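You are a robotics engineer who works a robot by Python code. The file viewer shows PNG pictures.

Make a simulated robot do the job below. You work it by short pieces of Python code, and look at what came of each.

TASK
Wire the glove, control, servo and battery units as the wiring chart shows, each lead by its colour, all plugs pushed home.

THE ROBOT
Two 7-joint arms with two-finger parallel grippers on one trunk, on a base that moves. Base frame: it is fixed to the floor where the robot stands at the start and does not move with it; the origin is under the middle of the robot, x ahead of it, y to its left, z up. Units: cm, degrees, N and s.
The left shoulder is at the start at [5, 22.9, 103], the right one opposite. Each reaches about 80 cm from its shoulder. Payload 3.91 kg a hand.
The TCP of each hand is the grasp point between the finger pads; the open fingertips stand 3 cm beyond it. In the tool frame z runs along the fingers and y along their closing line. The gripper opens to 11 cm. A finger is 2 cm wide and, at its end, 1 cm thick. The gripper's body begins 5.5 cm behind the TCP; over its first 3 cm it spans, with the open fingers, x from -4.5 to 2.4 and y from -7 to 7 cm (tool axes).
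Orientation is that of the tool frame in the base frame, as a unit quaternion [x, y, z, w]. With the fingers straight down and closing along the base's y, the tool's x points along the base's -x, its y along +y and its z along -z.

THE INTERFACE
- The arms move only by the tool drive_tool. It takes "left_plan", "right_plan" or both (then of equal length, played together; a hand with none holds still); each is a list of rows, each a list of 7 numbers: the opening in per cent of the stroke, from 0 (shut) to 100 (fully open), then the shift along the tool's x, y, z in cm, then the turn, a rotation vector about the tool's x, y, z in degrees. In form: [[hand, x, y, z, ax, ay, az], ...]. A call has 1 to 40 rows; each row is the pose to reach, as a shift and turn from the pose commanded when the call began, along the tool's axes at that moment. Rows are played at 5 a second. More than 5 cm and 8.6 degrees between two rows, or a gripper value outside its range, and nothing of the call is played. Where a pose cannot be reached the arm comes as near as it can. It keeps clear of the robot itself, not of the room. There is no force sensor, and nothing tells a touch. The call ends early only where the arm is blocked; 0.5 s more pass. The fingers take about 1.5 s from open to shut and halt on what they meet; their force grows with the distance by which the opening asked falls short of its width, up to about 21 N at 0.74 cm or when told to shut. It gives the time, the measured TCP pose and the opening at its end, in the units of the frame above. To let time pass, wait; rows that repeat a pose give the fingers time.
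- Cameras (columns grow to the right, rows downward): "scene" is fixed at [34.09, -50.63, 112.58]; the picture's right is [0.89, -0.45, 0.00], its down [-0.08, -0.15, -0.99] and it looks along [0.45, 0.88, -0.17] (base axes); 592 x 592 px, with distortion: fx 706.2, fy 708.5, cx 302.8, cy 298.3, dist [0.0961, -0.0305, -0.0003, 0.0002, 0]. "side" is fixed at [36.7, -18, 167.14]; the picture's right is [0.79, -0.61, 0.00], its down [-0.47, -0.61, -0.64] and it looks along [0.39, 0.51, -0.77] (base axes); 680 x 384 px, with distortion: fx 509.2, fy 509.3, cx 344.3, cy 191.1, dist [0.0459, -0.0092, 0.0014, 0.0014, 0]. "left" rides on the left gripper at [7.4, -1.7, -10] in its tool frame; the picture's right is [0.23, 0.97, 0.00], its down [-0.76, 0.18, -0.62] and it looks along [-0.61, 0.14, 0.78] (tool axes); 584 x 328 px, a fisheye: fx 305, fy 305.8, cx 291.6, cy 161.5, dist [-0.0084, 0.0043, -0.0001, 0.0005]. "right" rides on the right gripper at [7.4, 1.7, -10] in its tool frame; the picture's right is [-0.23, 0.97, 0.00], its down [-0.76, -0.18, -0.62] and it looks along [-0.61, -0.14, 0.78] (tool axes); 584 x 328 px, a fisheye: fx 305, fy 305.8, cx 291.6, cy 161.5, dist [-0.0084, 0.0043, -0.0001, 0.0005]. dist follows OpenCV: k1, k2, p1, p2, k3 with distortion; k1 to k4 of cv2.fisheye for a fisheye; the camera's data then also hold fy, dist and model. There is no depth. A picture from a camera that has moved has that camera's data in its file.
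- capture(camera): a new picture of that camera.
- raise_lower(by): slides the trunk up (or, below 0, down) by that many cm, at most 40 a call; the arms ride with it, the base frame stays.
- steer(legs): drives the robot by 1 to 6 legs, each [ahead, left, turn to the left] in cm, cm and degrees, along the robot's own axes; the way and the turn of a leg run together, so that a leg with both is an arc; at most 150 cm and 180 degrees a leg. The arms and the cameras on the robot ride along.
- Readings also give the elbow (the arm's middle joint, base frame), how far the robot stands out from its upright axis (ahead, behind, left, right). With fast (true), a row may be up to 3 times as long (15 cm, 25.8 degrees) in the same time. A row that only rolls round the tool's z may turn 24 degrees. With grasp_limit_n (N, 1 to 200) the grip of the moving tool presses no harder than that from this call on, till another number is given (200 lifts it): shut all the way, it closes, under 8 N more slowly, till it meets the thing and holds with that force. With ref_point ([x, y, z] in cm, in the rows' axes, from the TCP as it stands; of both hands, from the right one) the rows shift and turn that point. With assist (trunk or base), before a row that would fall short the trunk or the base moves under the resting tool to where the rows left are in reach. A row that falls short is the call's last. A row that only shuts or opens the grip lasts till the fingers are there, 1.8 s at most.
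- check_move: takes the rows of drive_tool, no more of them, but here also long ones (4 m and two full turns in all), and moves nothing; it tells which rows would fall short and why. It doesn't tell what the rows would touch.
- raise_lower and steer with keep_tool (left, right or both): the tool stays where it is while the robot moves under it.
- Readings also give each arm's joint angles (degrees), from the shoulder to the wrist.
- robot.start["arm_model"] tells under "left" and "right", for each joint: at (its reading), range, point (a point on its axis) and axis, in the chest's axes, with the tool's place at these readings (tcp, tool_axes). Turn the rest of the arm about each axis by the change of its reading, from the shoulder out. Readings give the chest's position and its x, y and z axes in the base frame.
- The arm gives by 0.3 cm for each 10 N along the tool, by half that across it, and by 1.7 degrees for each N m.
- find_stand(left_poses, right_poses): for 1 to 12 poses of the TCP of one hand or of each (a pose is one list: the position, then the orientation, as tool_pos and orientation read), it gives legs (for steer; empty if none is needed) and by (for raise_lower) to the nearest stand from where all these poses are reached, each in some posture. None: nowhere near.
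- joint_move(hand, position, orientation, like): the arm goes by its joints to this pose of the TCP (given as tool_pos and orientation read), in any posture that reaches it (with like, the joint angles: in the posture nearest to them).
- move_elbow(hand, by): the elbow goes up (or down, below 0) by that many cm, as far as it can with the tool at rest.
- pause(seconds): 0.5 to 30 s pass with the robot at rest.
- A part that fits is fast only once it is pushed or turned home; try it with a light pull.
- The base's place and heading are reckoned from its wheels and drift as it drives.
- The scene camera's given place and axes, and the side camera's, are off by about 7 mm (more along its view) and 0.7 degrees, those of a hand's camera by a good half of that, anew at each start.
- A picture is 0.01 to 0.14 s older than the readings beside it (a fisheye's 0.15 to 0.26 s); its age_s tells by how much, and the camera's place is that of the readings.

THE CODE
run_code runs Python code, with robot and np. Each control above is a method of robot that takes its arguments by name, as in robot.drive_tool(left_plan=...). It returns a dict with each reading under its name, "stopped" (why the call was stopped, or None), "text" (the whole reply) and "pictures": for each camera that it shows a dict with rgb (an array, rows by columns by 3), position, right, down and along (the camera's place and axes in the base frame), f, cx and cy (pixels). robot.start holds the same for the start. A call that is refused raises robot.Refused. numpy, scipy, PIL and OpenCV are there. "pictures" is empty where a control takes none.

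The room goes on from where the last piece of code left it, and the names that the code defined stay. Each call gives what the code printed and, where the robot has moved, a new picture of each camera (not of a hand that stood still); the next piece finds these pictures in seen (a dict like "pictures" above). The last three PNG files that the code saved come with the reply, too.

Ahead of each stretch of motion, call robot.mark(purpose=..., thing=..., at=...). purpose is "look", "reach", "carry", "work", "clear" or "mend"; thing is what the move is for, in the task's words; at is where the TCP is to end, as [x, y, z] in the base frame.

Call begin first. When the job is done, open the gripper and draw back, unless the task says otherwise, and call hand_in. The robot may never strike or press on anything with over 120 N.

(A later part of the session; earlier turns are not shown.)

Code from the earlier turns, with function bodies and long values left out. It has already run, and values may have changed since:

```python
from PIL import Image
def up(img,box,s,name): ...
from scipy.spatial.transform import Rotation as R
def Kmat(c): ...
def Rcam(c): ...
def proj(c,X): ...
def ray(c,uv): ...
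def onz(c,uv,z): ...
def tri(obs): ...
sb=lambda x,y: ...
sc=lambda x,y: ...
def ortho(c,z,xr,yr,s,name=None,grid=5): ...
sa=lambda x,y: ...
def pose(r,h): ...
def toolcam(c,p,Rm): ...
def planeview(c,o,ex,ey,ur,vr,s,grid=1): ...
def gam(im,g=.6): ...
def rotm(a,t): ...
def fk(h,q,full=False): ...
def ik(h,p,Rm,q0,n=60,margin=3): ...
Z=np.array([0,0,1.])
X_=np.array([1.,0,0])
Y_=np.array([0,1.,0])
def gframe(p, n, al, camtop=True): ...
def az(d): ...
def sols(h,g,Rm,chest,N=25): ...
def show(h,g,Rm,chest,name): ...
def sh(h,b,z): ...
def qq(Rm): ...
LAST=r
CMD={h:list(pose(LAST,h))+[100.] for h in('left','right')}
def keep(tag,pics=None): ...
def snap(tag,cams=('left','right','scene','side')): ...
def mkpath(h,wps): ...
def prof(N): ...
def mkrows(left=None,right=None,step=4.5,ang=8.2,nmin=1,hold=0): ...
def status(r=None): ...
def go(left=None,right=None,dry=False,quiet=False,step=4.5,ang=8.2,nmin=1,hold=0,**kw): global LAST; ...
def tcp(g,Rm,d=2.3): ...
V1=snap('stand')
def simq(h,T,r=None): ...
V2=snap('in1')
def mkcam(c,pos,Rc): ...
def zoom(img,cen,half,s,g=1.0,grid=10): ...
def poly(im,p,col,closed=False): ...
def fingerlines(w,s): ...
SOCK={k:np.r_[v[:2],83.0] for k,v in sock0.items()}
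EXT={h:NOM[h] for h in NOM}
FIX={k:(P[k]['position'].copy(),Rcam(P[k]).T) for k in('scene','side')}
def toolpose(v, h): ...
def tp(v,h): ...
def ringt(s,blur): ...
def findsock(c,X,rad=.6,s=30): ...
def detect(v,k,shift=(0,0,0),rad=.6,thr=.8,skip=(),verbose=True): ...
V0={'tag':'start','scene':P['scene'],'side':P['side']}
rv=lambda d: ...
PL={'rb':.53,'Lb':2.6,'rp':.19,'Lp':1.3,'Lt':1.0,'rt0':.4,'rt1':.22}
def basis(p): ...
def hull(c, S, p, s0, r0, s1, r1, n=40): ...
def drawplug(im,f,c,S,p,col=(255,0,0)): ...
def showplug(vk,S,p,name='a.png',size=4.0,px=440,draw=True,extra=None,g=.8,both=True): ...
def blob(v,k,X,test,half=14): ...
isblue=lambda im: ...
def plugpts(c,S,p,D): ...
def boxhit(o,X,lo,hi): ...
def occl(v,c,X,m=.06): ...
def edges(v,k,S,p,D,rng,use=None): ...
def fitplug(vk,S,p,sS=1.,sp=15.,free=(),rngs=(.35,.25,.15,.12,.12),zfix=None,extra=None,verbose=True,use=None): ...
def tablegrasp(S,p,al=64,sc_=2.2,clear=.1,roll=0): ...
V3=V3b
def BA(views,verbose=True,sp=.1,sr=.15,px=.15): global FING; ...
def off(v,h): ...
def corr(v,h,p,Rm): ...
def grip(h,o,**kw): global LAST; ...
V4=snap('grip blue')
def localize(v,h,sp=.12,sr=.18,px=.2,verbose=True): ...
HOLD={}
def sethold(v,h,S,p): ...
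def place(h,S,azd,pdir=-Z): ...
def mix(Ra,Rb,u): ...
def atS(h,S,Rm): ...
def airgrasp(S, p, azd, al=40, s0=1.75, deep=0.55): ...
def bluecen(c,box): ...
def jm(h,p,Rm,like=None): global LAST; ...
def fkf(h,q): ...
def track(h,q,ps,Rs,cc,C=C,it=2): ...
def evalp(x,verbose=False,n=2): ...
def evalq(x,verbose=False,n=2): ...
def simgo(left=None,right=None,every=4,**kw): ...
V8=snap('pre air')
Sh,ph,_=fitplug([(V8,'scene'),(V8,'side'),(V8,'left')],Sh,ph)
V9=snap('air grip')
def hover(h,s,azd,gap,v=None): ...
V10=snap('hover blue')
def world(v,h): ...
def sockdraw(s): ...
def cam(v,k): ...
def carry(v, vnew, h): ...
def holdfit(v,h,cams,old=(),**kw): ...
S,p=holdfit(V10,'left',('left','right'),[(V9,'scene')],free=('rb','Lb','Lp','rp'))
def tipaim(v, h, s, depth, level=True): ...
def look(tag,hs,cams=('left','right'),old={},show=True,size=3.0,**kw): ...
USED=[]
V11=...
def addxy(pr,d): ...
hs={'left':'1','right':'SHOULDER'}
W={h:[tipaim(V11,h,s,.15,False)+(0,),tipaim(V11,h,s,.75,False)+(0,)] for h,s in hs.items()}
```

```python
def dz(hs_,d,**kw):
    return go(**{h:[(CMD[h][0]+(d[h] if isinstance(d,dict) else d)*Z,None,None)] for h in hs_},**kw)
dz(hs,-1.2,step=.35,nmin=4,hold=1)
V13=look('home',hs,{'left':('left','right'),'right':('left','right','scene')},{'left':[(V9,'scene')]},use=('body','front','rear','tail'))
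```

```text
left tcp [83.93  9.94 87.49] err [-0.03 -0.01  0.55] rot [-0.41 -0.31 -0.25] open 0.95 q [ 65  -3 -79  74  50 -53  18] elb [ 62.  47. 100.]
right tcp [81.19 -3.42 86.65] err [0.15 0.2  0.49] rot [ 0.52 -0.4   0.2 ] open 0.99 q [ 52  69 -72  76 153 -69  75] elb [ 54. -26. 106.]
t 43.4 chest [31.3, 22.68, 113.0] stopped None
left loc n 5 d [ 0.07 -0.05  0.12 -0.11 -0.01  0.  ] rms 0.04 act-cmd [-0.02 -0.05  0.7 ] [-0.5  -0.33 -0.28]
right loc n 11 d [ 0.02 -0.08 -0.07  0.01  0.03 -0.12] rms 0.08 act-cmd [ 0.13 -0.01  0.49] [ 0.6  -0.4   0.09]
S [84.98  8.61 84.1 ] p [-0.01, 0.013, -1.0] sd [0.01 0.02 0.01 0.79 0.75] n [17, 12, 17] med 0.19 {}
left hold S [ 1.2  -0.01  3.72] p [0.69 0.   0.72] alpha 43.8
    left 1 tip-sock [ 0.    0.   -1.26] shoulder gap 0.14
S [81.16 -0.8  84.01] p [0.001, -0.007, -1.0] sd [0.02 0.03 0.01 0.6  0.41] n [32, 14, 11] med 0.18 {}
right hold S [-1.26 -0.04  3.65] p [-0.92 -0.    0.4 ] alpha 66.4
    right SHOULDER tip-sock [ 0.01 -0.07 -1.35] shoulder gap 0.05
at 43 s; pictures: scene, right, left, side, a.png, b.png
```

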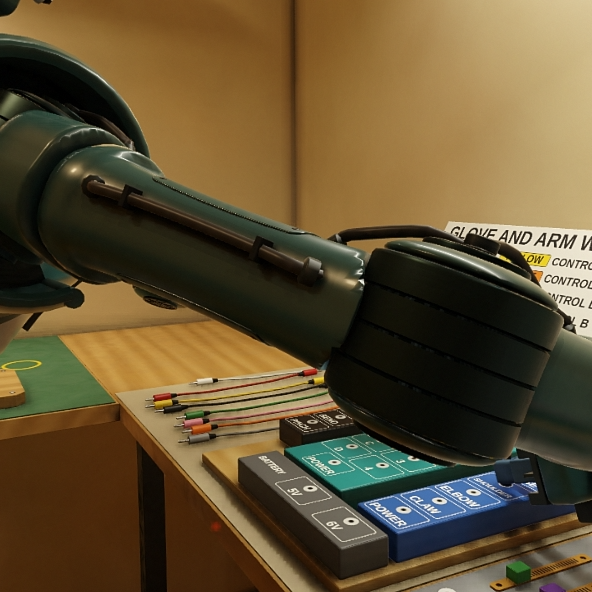

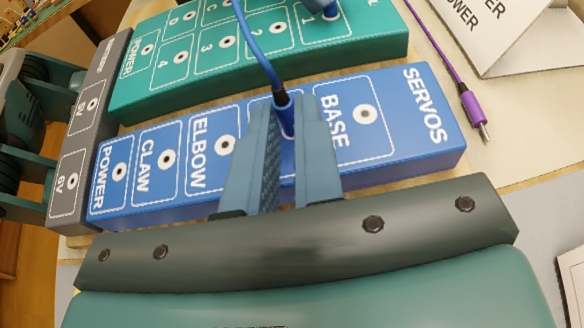

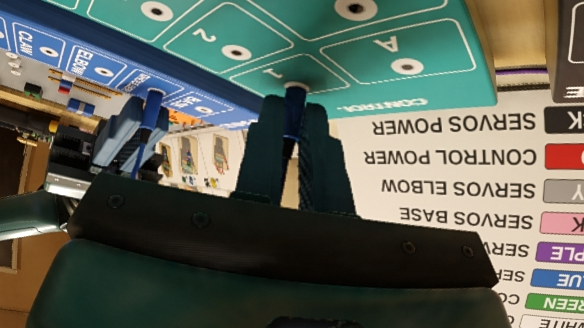

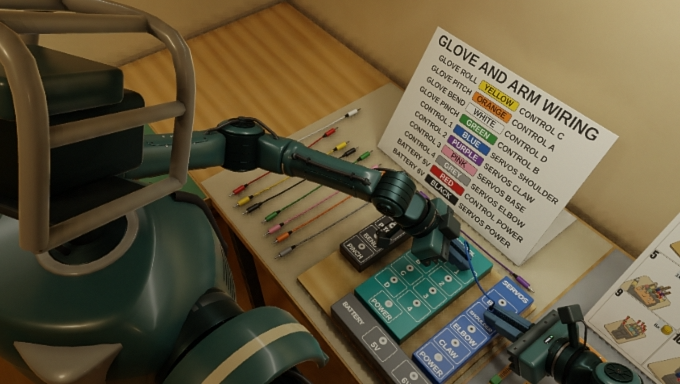

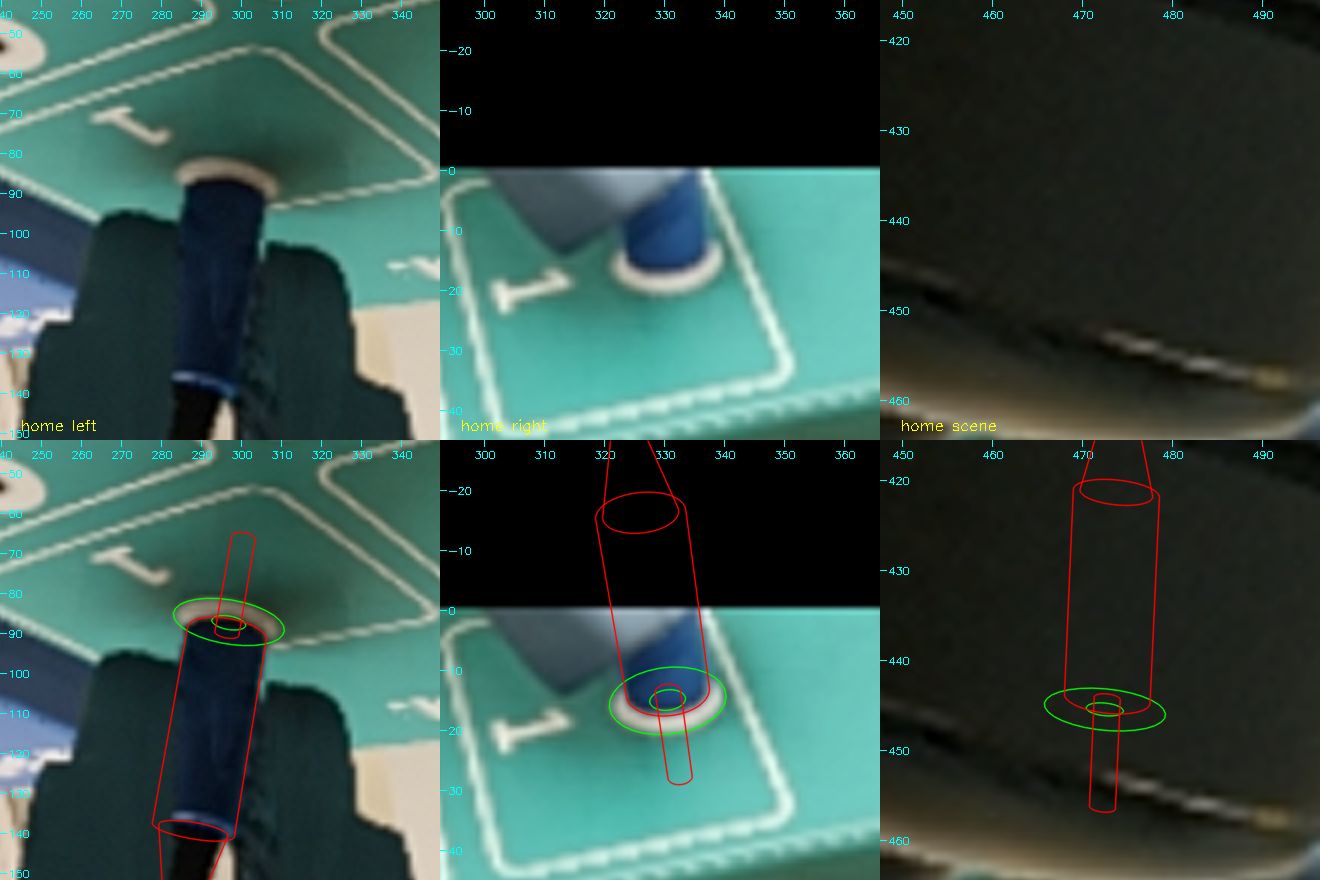

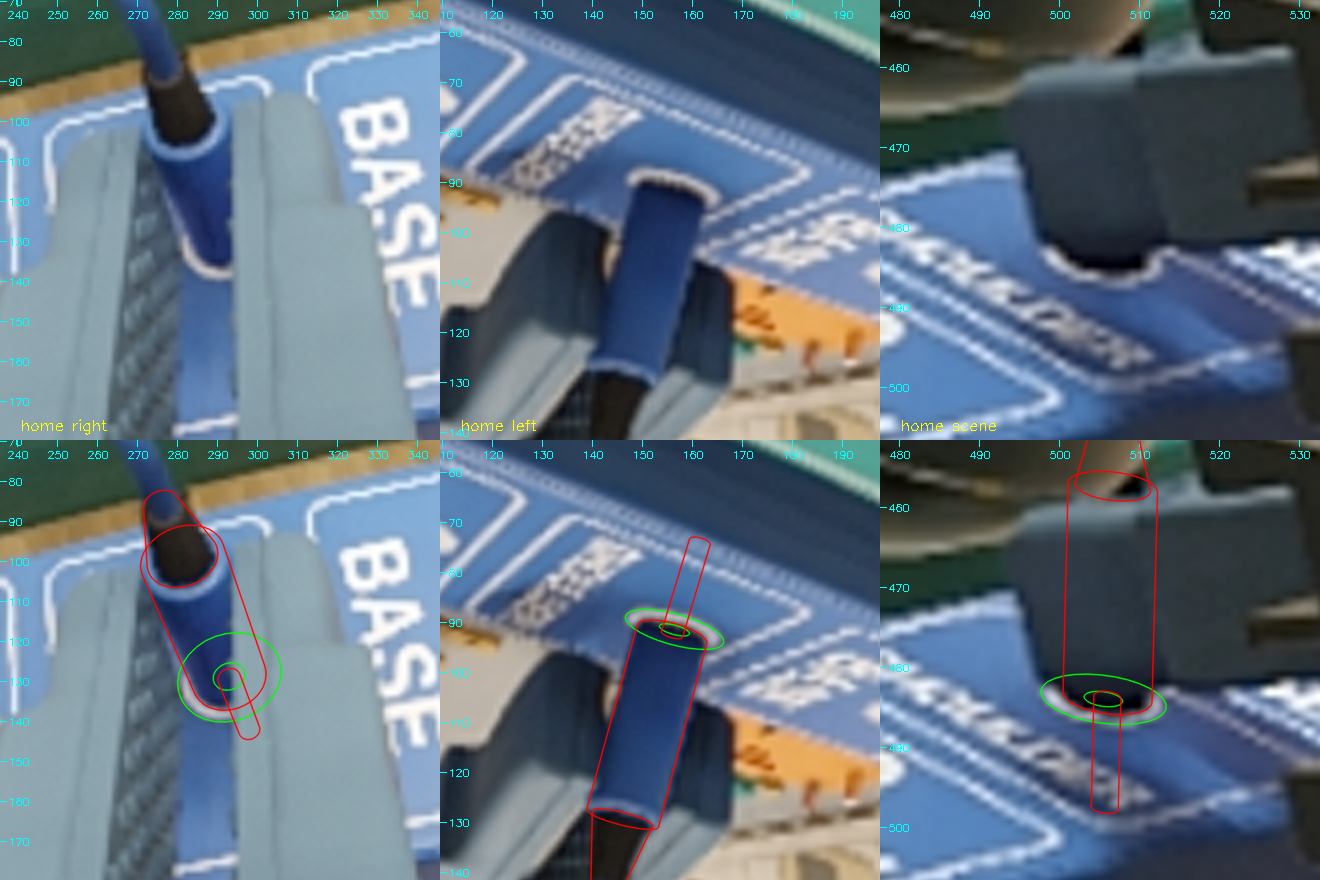

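```python
dz(hs,-.35,step=.2,nmin=2,hold=1)
V14=look('home2',hs,{'left':('left','right'),'right':('left','right','scene')},{'left':[(V9,'scene')]},use=('body','front','rear','tail'),size=2)
```

```text
left tcp [83.9   9.94 87.47] err [-0.06 -0.01  0.88] rot [-0.51 -0.67 -0.11] open 0.95 q [ 65  -3 -79  74  50 -52  19] elb [ 62.  46. 100.]
right tcp [81.21 -3.39 86.62] err [0.17 0.23 0.81] rot [ 1.04 -0.46  0.16] open 0.99 q [ 51  68 -72  75 153 -69  75] elb [ 54. -26. 105.]
t 44.1 chest [31.21, 22.66, 113.07] stopped None
left loc n 5 d [-0.01 -0.02 -0.03 -0.03  0.11 -0.01] rms 0.05 act-cmd [-0.04 -0.04  0.87] [-0.53 -0.59 -0.17]
right loc n 11 d [ 0.02 -0.12 -0.06 -0.14 -0.   -0.01] rms 0.07 act-cmd [0.14 0.02 0.77] [ 0.92 -0.46  0.24]
S [84.97  8.62 83.94] p [-0.001, 0.006, -1.0] sd [0.01 0.02 0.01 0.78 0.74] n [16, 13, 17] med 0.22 {}
left hold S [ 1.19 -0.    3.69] p [0.69 0.   0.73] alpha 43.3
    left 1 tip-sock [ 0.01  0.   -1.41] shoulder gap -0.01
S [81.19 -0.81 83.97] p [0.003, -0.025, -1.0] sd [0.02 0.03 0.01 0.61 0.41] n [32, 14, 13] med 0.25 {}
right hold S [-1.27 -0.02  3.6 ] p [-0.93 -0.    0.38] alpha 67.8
    right SHOULDER tip-sock [ 0.04 -0.11 -1.38] shoulder gap 0.02
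at 44 s; pictures: scene, side, a.png, b.png
```

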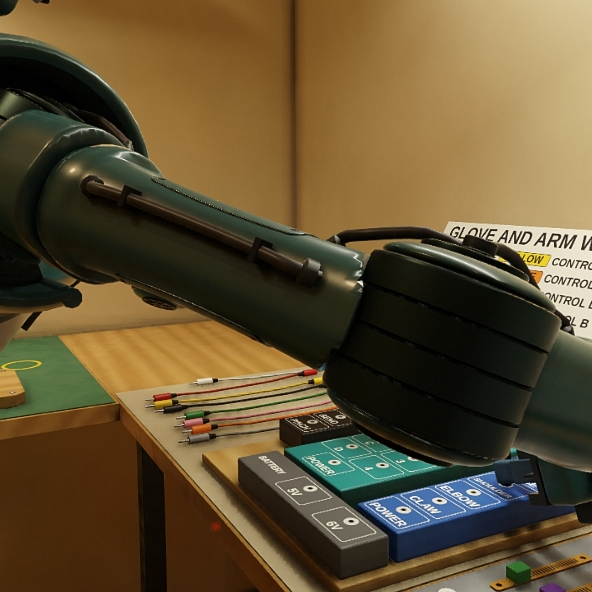

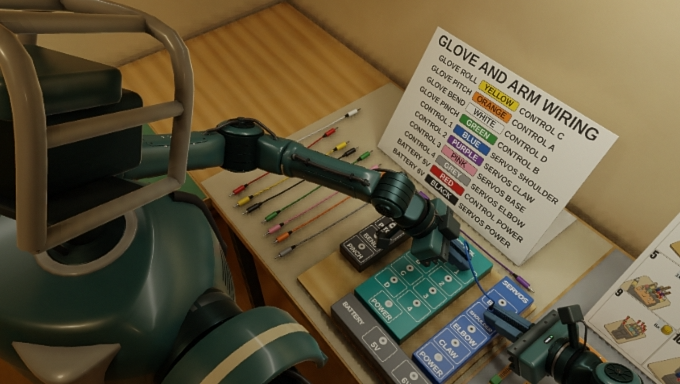

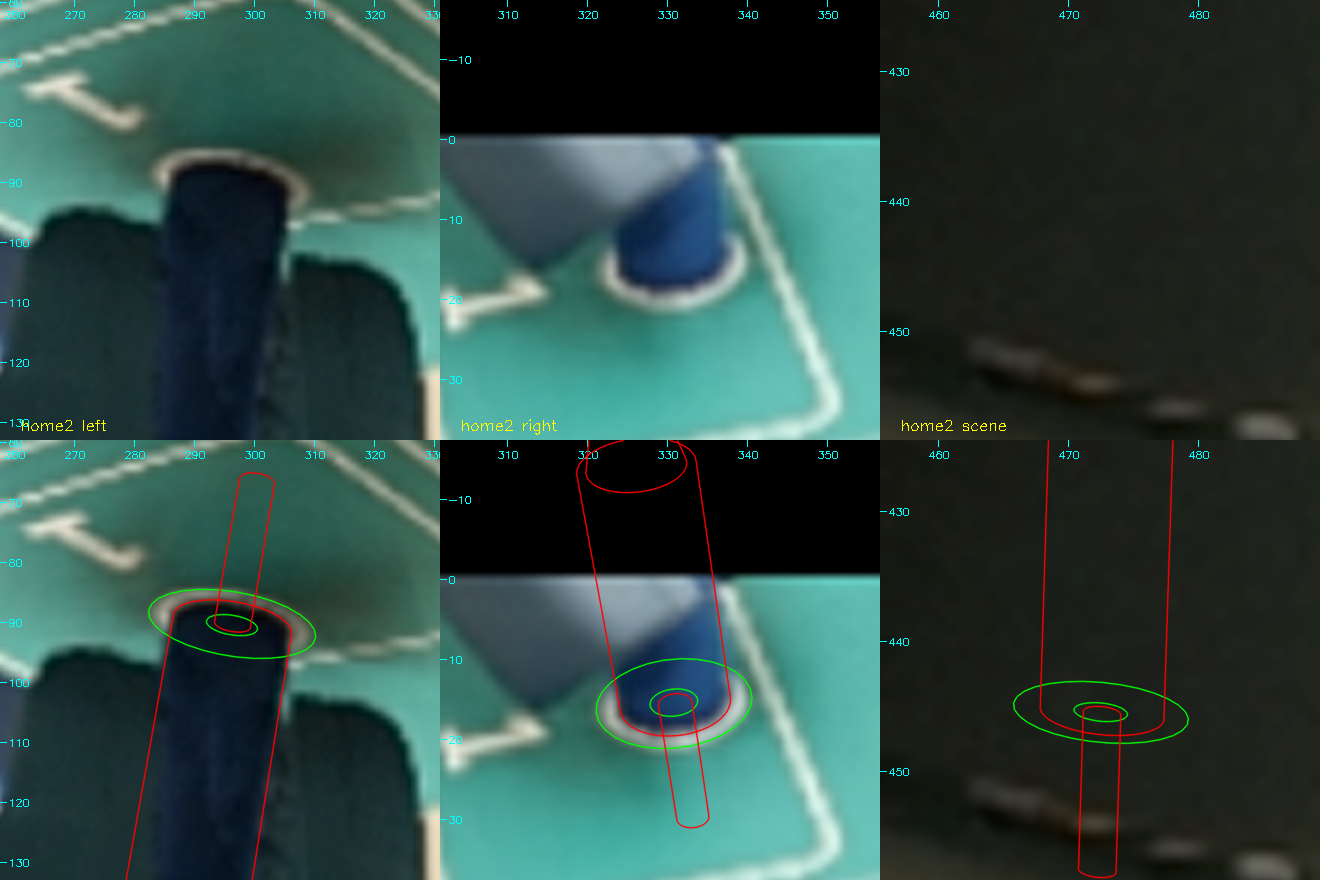

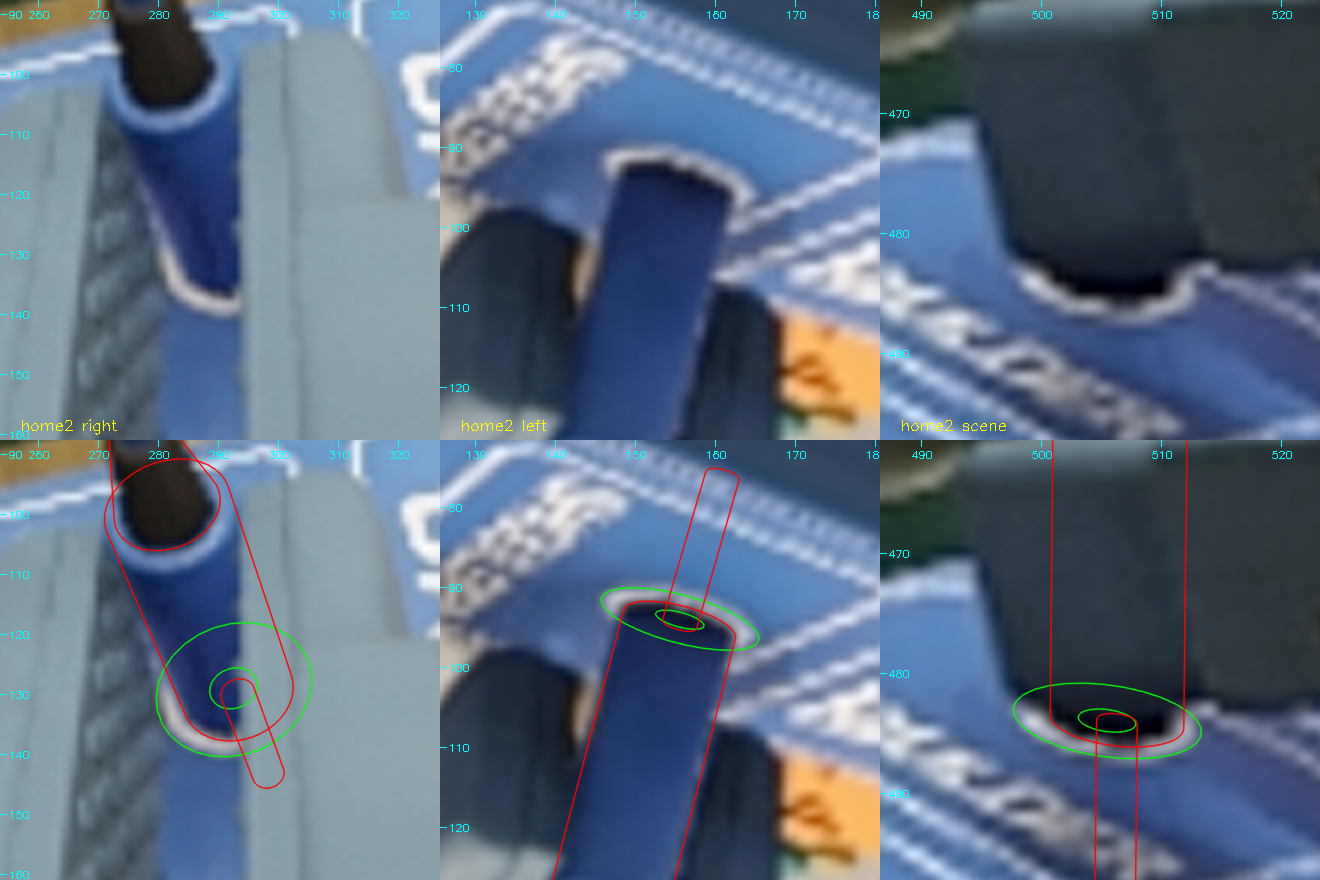

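```python
dz(hs,1.12,step=.4,nmin=3)
V15=look('pull',hs,{'left':('left','right'),'right':('left','right','scene')},{'left':[(V9,'scene')]},use=('body','front','rear','tail'),size=2)
```

```text
left tcp [83.95  9.92 87.51] err [-0.01 -0.03 -0.2 ] rot [ 0.09  0.25 -0.2 ] open 0.95 q [ 65  -3 -79  74  51 -54  18] elb [ 62.  46. 100.]
right tcp [81.13 -3.5  86.81] err [ 0.09  0.12 -0.12] rot [-0.02 -0.13  0.08] open 0.99 q [ 52  69 -72  77 152 -68  76] elb [ 54. -26. 106.]
t 45.2 chest [31.47, 22.7, 113.03] stopped None
left loc n 5 d [ 0.01 -0.05 -0.03 -0.1  -0.09  0.06] rms 0.03 act-cmd [-0.   -0.06 -0.24] [-0.05  0.14 -0.2 ]
right loc n 11 d [ 0.05 -0.05 -0.13  0.14  0.08  0.01] rms 0.06 act-cmd [ 0.17  0.07 -0.3 ] [ 0.18 -0.04  0.19]
S [84.97  8.63 83.93] p [-0.006, 0.007, -1.0] sd [0.02 0.02 0.01 0.76 0.73] n [16, 11, 17] med 0.24 {}
left hold S [ 1.18 -0.    3.7 ] p [0.68 0.01 0.73] alpha 42.7
    left 1 tip-sock [-0.    0.01 -1.42] shoulder gap -0.02
S [81.19 -0.8  83.97] p [-0.005, -0.046, -0.999] sd [0.02 0.03 0.01 0.62 0.41] n [31, 14, 9] med 0.24 {}
right hold S [-1.28 -0.02  3.6 ] p [-0.93 -0.    0.37] alpha 68.3
    right SHOULDER tip-sock [ 0.03 -0.13 -1.38] shoulder gap 0.02
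at 45 s; pictures: scene, side, a.png, b.png
```

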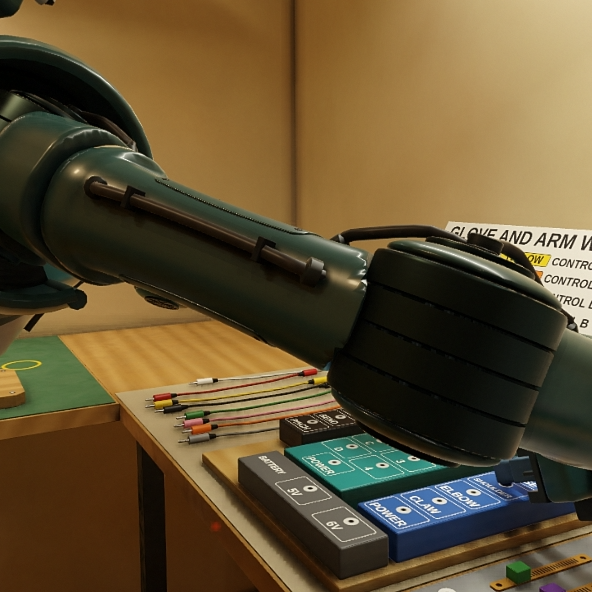

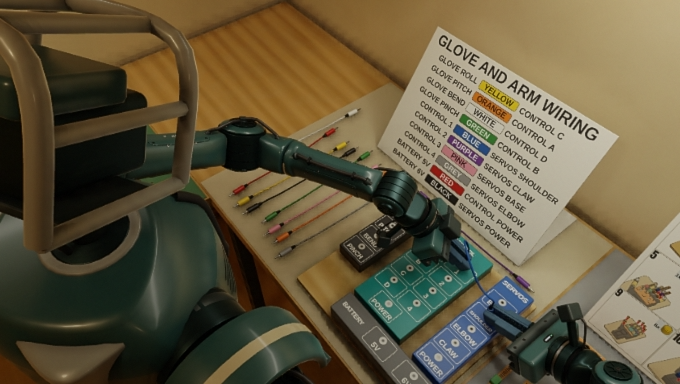

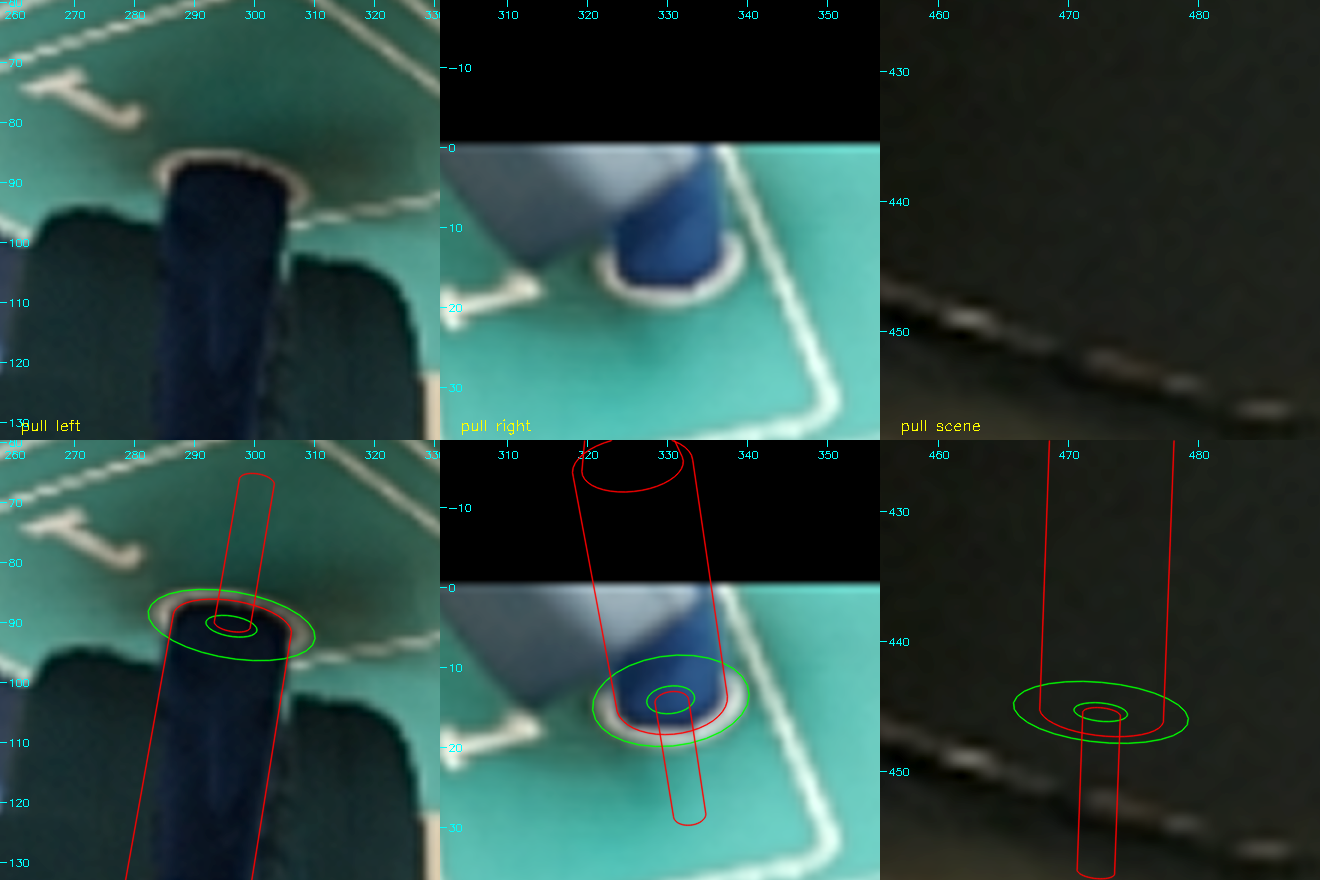

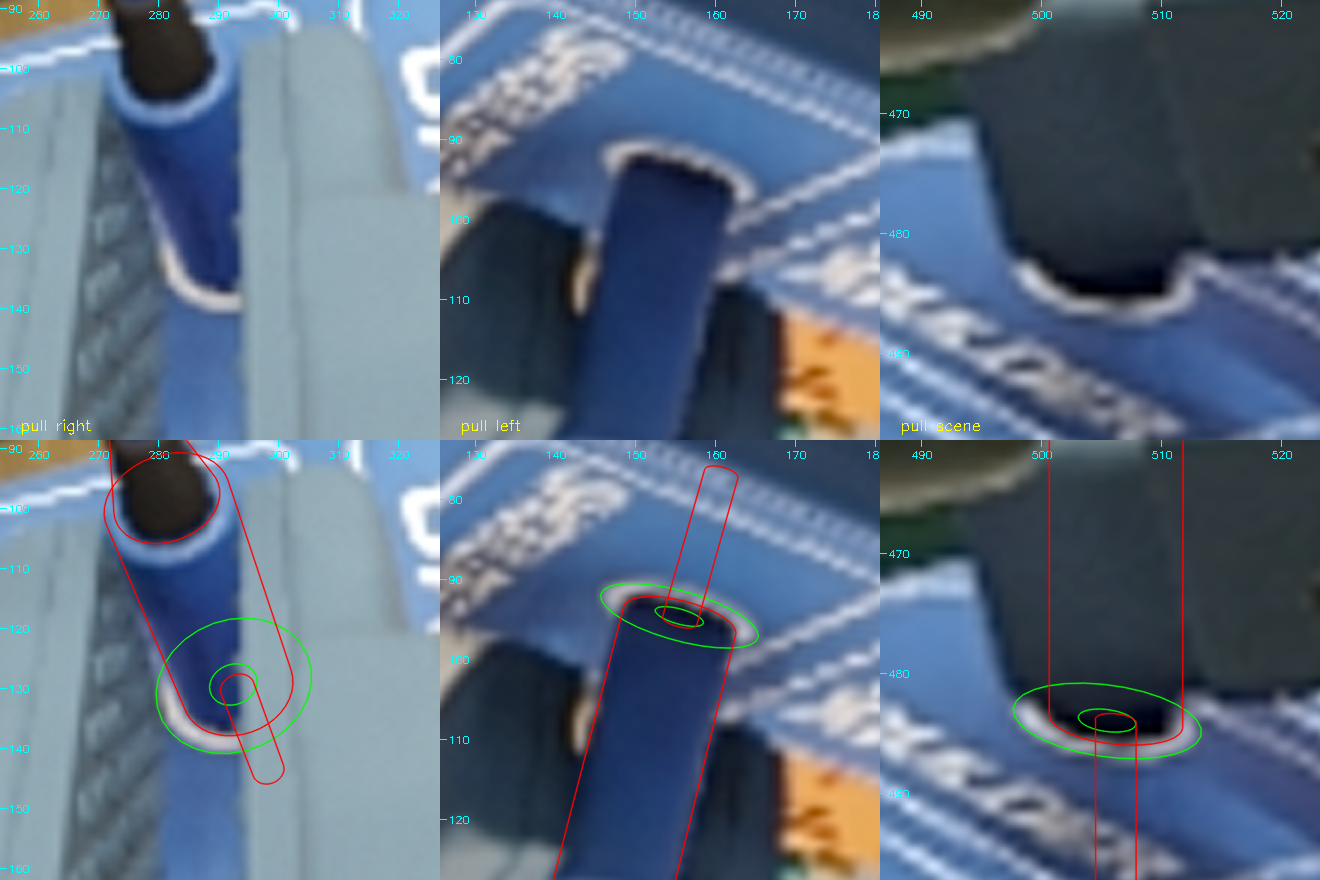

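```python
USED+=['1','SHOULDER']
ZT=79.97
sd_=cam(V0,'side')
TAB={}
g=onz(sd_,sb(1253,768),80.48)[0];print(g)
S,p,_=fitplug([(V10,'right'),(V13,'right'),(V0,'side')],g-1.3*Y_,-Y_);TAB['purple']=(S,p)
showplug([(V10,'right'),(V13,'right'),(V0,'side')],S,p,'b.png',size=5)
g=onz(sd_,sb(855,423),80.48)[0];S,p,_=fitplug([(V2,'right'),(V3,'left'),(V0,'side')],g+1.3*Y_,Y_);TAB['purple2']=(S,p)
for nm,px in(('grey',(713,400)),('orange',(686,341)),('pink',(653,315)),('green',(621,261)),('black',(561,247)),('yellow',(526,222)),('red',(481,167)),('white',(572,91))):
    g=onz(sd_,sb(*px),80.48)[0];print(nm,end=' ')
    S,p,_=fitplug([(V3,'right'),(V2,'left'),(V0,'side'),(V4,'right')],g+1.3*X_,X_,zfix=80.49);TAB[nm]=(S,p)
print('chart BR',tri([(sd_,sa(596,985)),(cam(V13,'right'),(480,78))]),'TR',tri([(sd_,sa(994,466)),(cam(V2,'left'),(218,175))]))
print('chart BL',tri([(sd_,sa(30,508)),(cam(V0,'scene'),sc(727,160))]),'TL',tri([(sd_,sa(273,26)),(cam(V0,'scene'),(448,221.5))]))
a=ortho(sd_,81.45,(84,100),(-12,12),35,None,2);b=ortho(sd_,80.0,(84,100),(-12,12),35,None,2)
Image.fromarray(np.vstack([a,b])).save('a.png')
print('board corner',tri([(sd_,sb(349,749)),(cam(V0,'scene'),sc(216,371))]))
```

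```text
[93.59  0.56 80.48]
S [93.32 -0.82 80.75] p [-0.045, -0.996, 0.078] sd [0.05 0.04 0.09 0.71 1.13] n [51, 50, 52] med 0.24 {}
S [92.93 28.66 80.54] p [0.019, 1.0, -0.004] sd [0.04 0.02 0.04 1.43 1.38] n [44, 41, 50] med 0.18 {}
grey S [89.37 33.46 80.48] p [1.0, -0.014, -0.002] sd [0.02 0.01 0.01 0.25 0.16] n [50, 41, 50, 41] med 0.21 {}
orange S [90.81 37.64 80.48] p [1.0, 0.026, -0.001] sd [0.02 0.01 0.01 0.26 0.15] n [52, 52, 52, 52] med 0.25 {}
pink S [90.51 40.32 80.49] p [1.0, 0.024, -0.001] sd [0.02 0.01 0.01 0.32 0.16] n [38, 45, 51, 37] med 0.24 {}
green S [91.7  44.8  80.45] p [0.997, 0.077, -0.001] sd [0.02 0.01 0.01 0.31 0.15] n [52, 51, 52, 52] med 0.19 {}
black S [89.87 47.8  80.44] p [0.999, 0.034, -0.0] sd [0.01 0.01 0.01 0.35 0.15] n [52, 50, 50, 52] med 0.16 {}
yellow S [89.17 50.64 80.45] p [0.999, 0.04, 0.001] sd [0.02 0.01 0.01 0.45 0.16] n [52, 34, 51, 18] med 0.2 {}
red S [89.9  56.1  80.48] p [0.994, 0.113, 0.001] sd [0.04 0.02 0.02 0.98 0.17] n [0, 22, 52, 0] med 0.25 {}
white S [98.56 58.22 80.49] p [1.0, -0.026, -0.0] sd [0.02 0.02 0.01 0.54 0.16] n [51, 50, 52, 20] med 0.23 {}
chart BR (array([95.67,  3.37, 80.27]), [array([-0.4,  0.4]), array([ 1.1, -0.5])]) TR (array([108.67,   2.56,  99.71]), [array([-16.6,  36.1]), array([12.9, 25. ])])
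chart BL (array([94.53, 44.98, 80.53]), [array([ 0.1, -0. ]), array([-0.2,  0. ])]) TL (array([109.56,  45.53, 106.38]), [array([-0.4,  0.1]), array([ 0.5, -0.2])])
board corner (array([59.66, 27.17, 81.02]), [array([-0.3,  0.1]), array([ 0.5, -0.1])])
at 45 s; pictures: b.png, a.png
```

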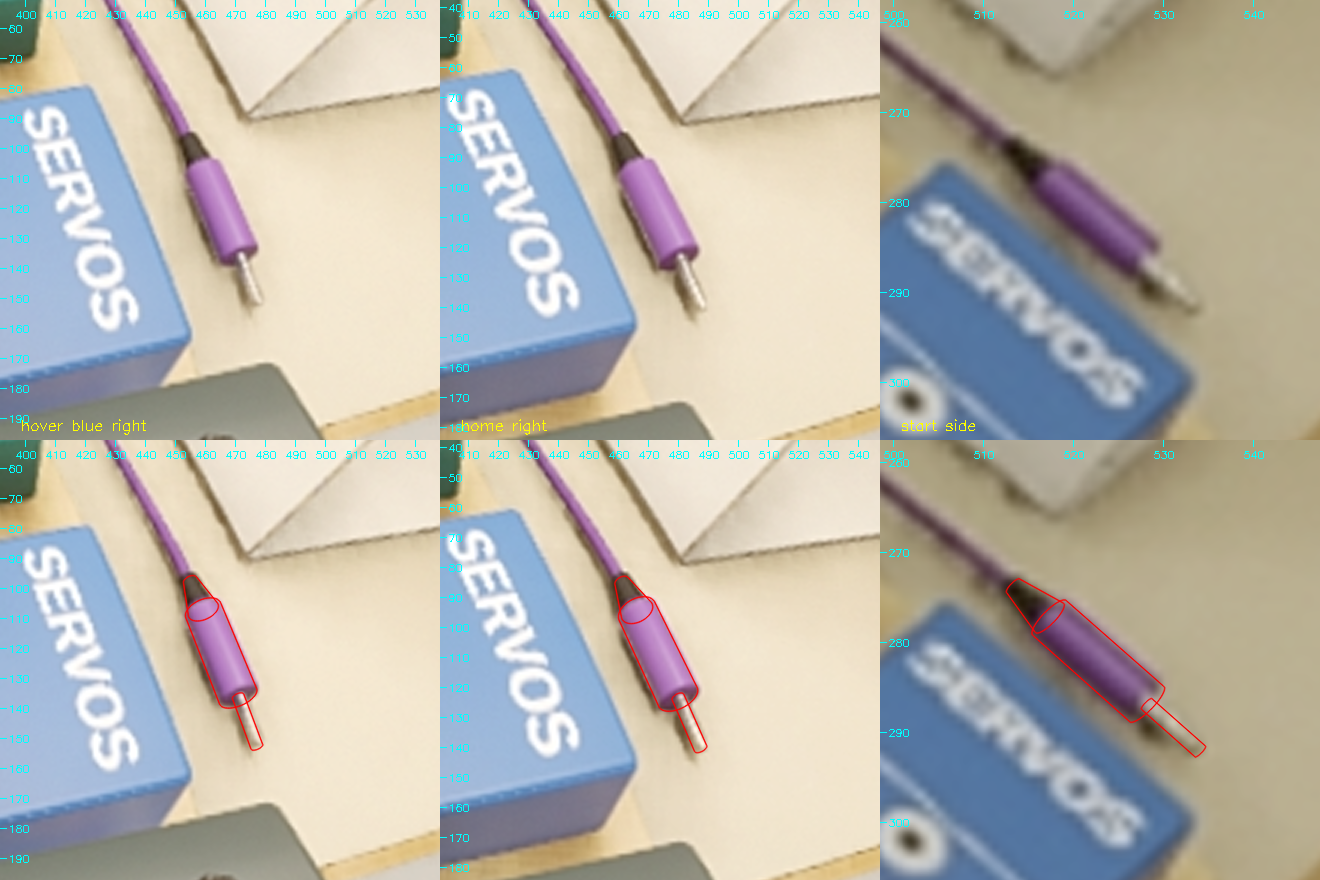

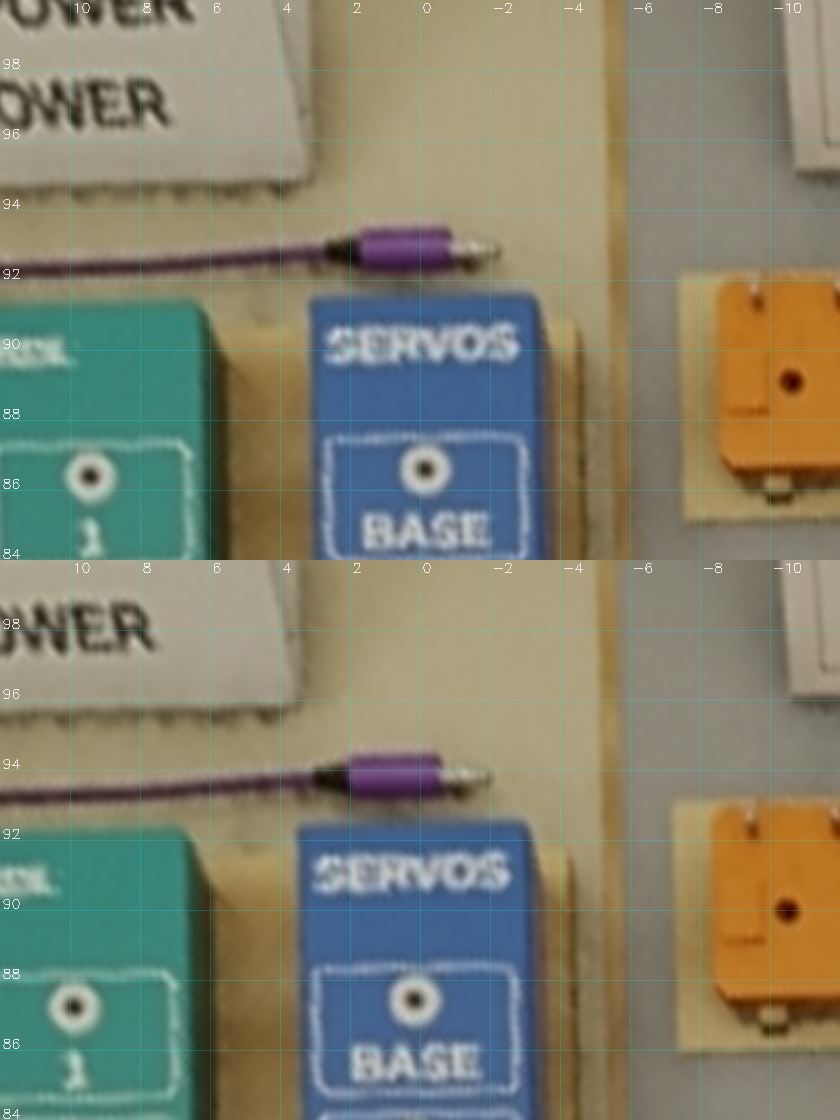

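```python
def back(h,d,upw=0,o=None):
    p,Rm,_=CMD[h];return (p-d*Rm[:,2]+upw*Z,Rm,o)
def release(hs_,o=19):
    global LAST
    LAST=robot.drive_tool(**{h+'_plan':[[o,0,0,0,0,0,0]] for h in hs_})
    for h in hs_:CMD[h][2]=o
robot.mark(purpose='clear',thing='blue lead',at=list(back('left',9,2)[0]))
release(hs);print(LAST['left_opening'],LAST['right_opening'],LAST['time_s'])
go(left=[back('left',3),back('left',9,2,30)],right=[back('right',3,.3),back('right',6,6)],step=3)
V16=snap('blue done')
up(V16['side']['rgb'],(400,210,580,370),6,'a.png')
```

```text
2.04 2.08 46.6
left tcp [80.11 14.66 96.36] err [-0.01  0.04 -0.01] rot [-0.09 -0.02 -0.05] open 3.3 q [ 71   8 -74  95  55 -65  26] elb [ 62.  52. 104.]
right tcp [81.18 -8.97 95.39] err [ 0.16  0.1  -0.03] rot [-0.2  -0.08  0.01] open 2.08 q [ 58  76 -68  76 152 -80  83] elb [ 51. -28. 109.]
t 48.1 chest [31.48, 22.64, 113.08] stopped None
at 48 s; pictures: scene, right, left, side, a.png
```

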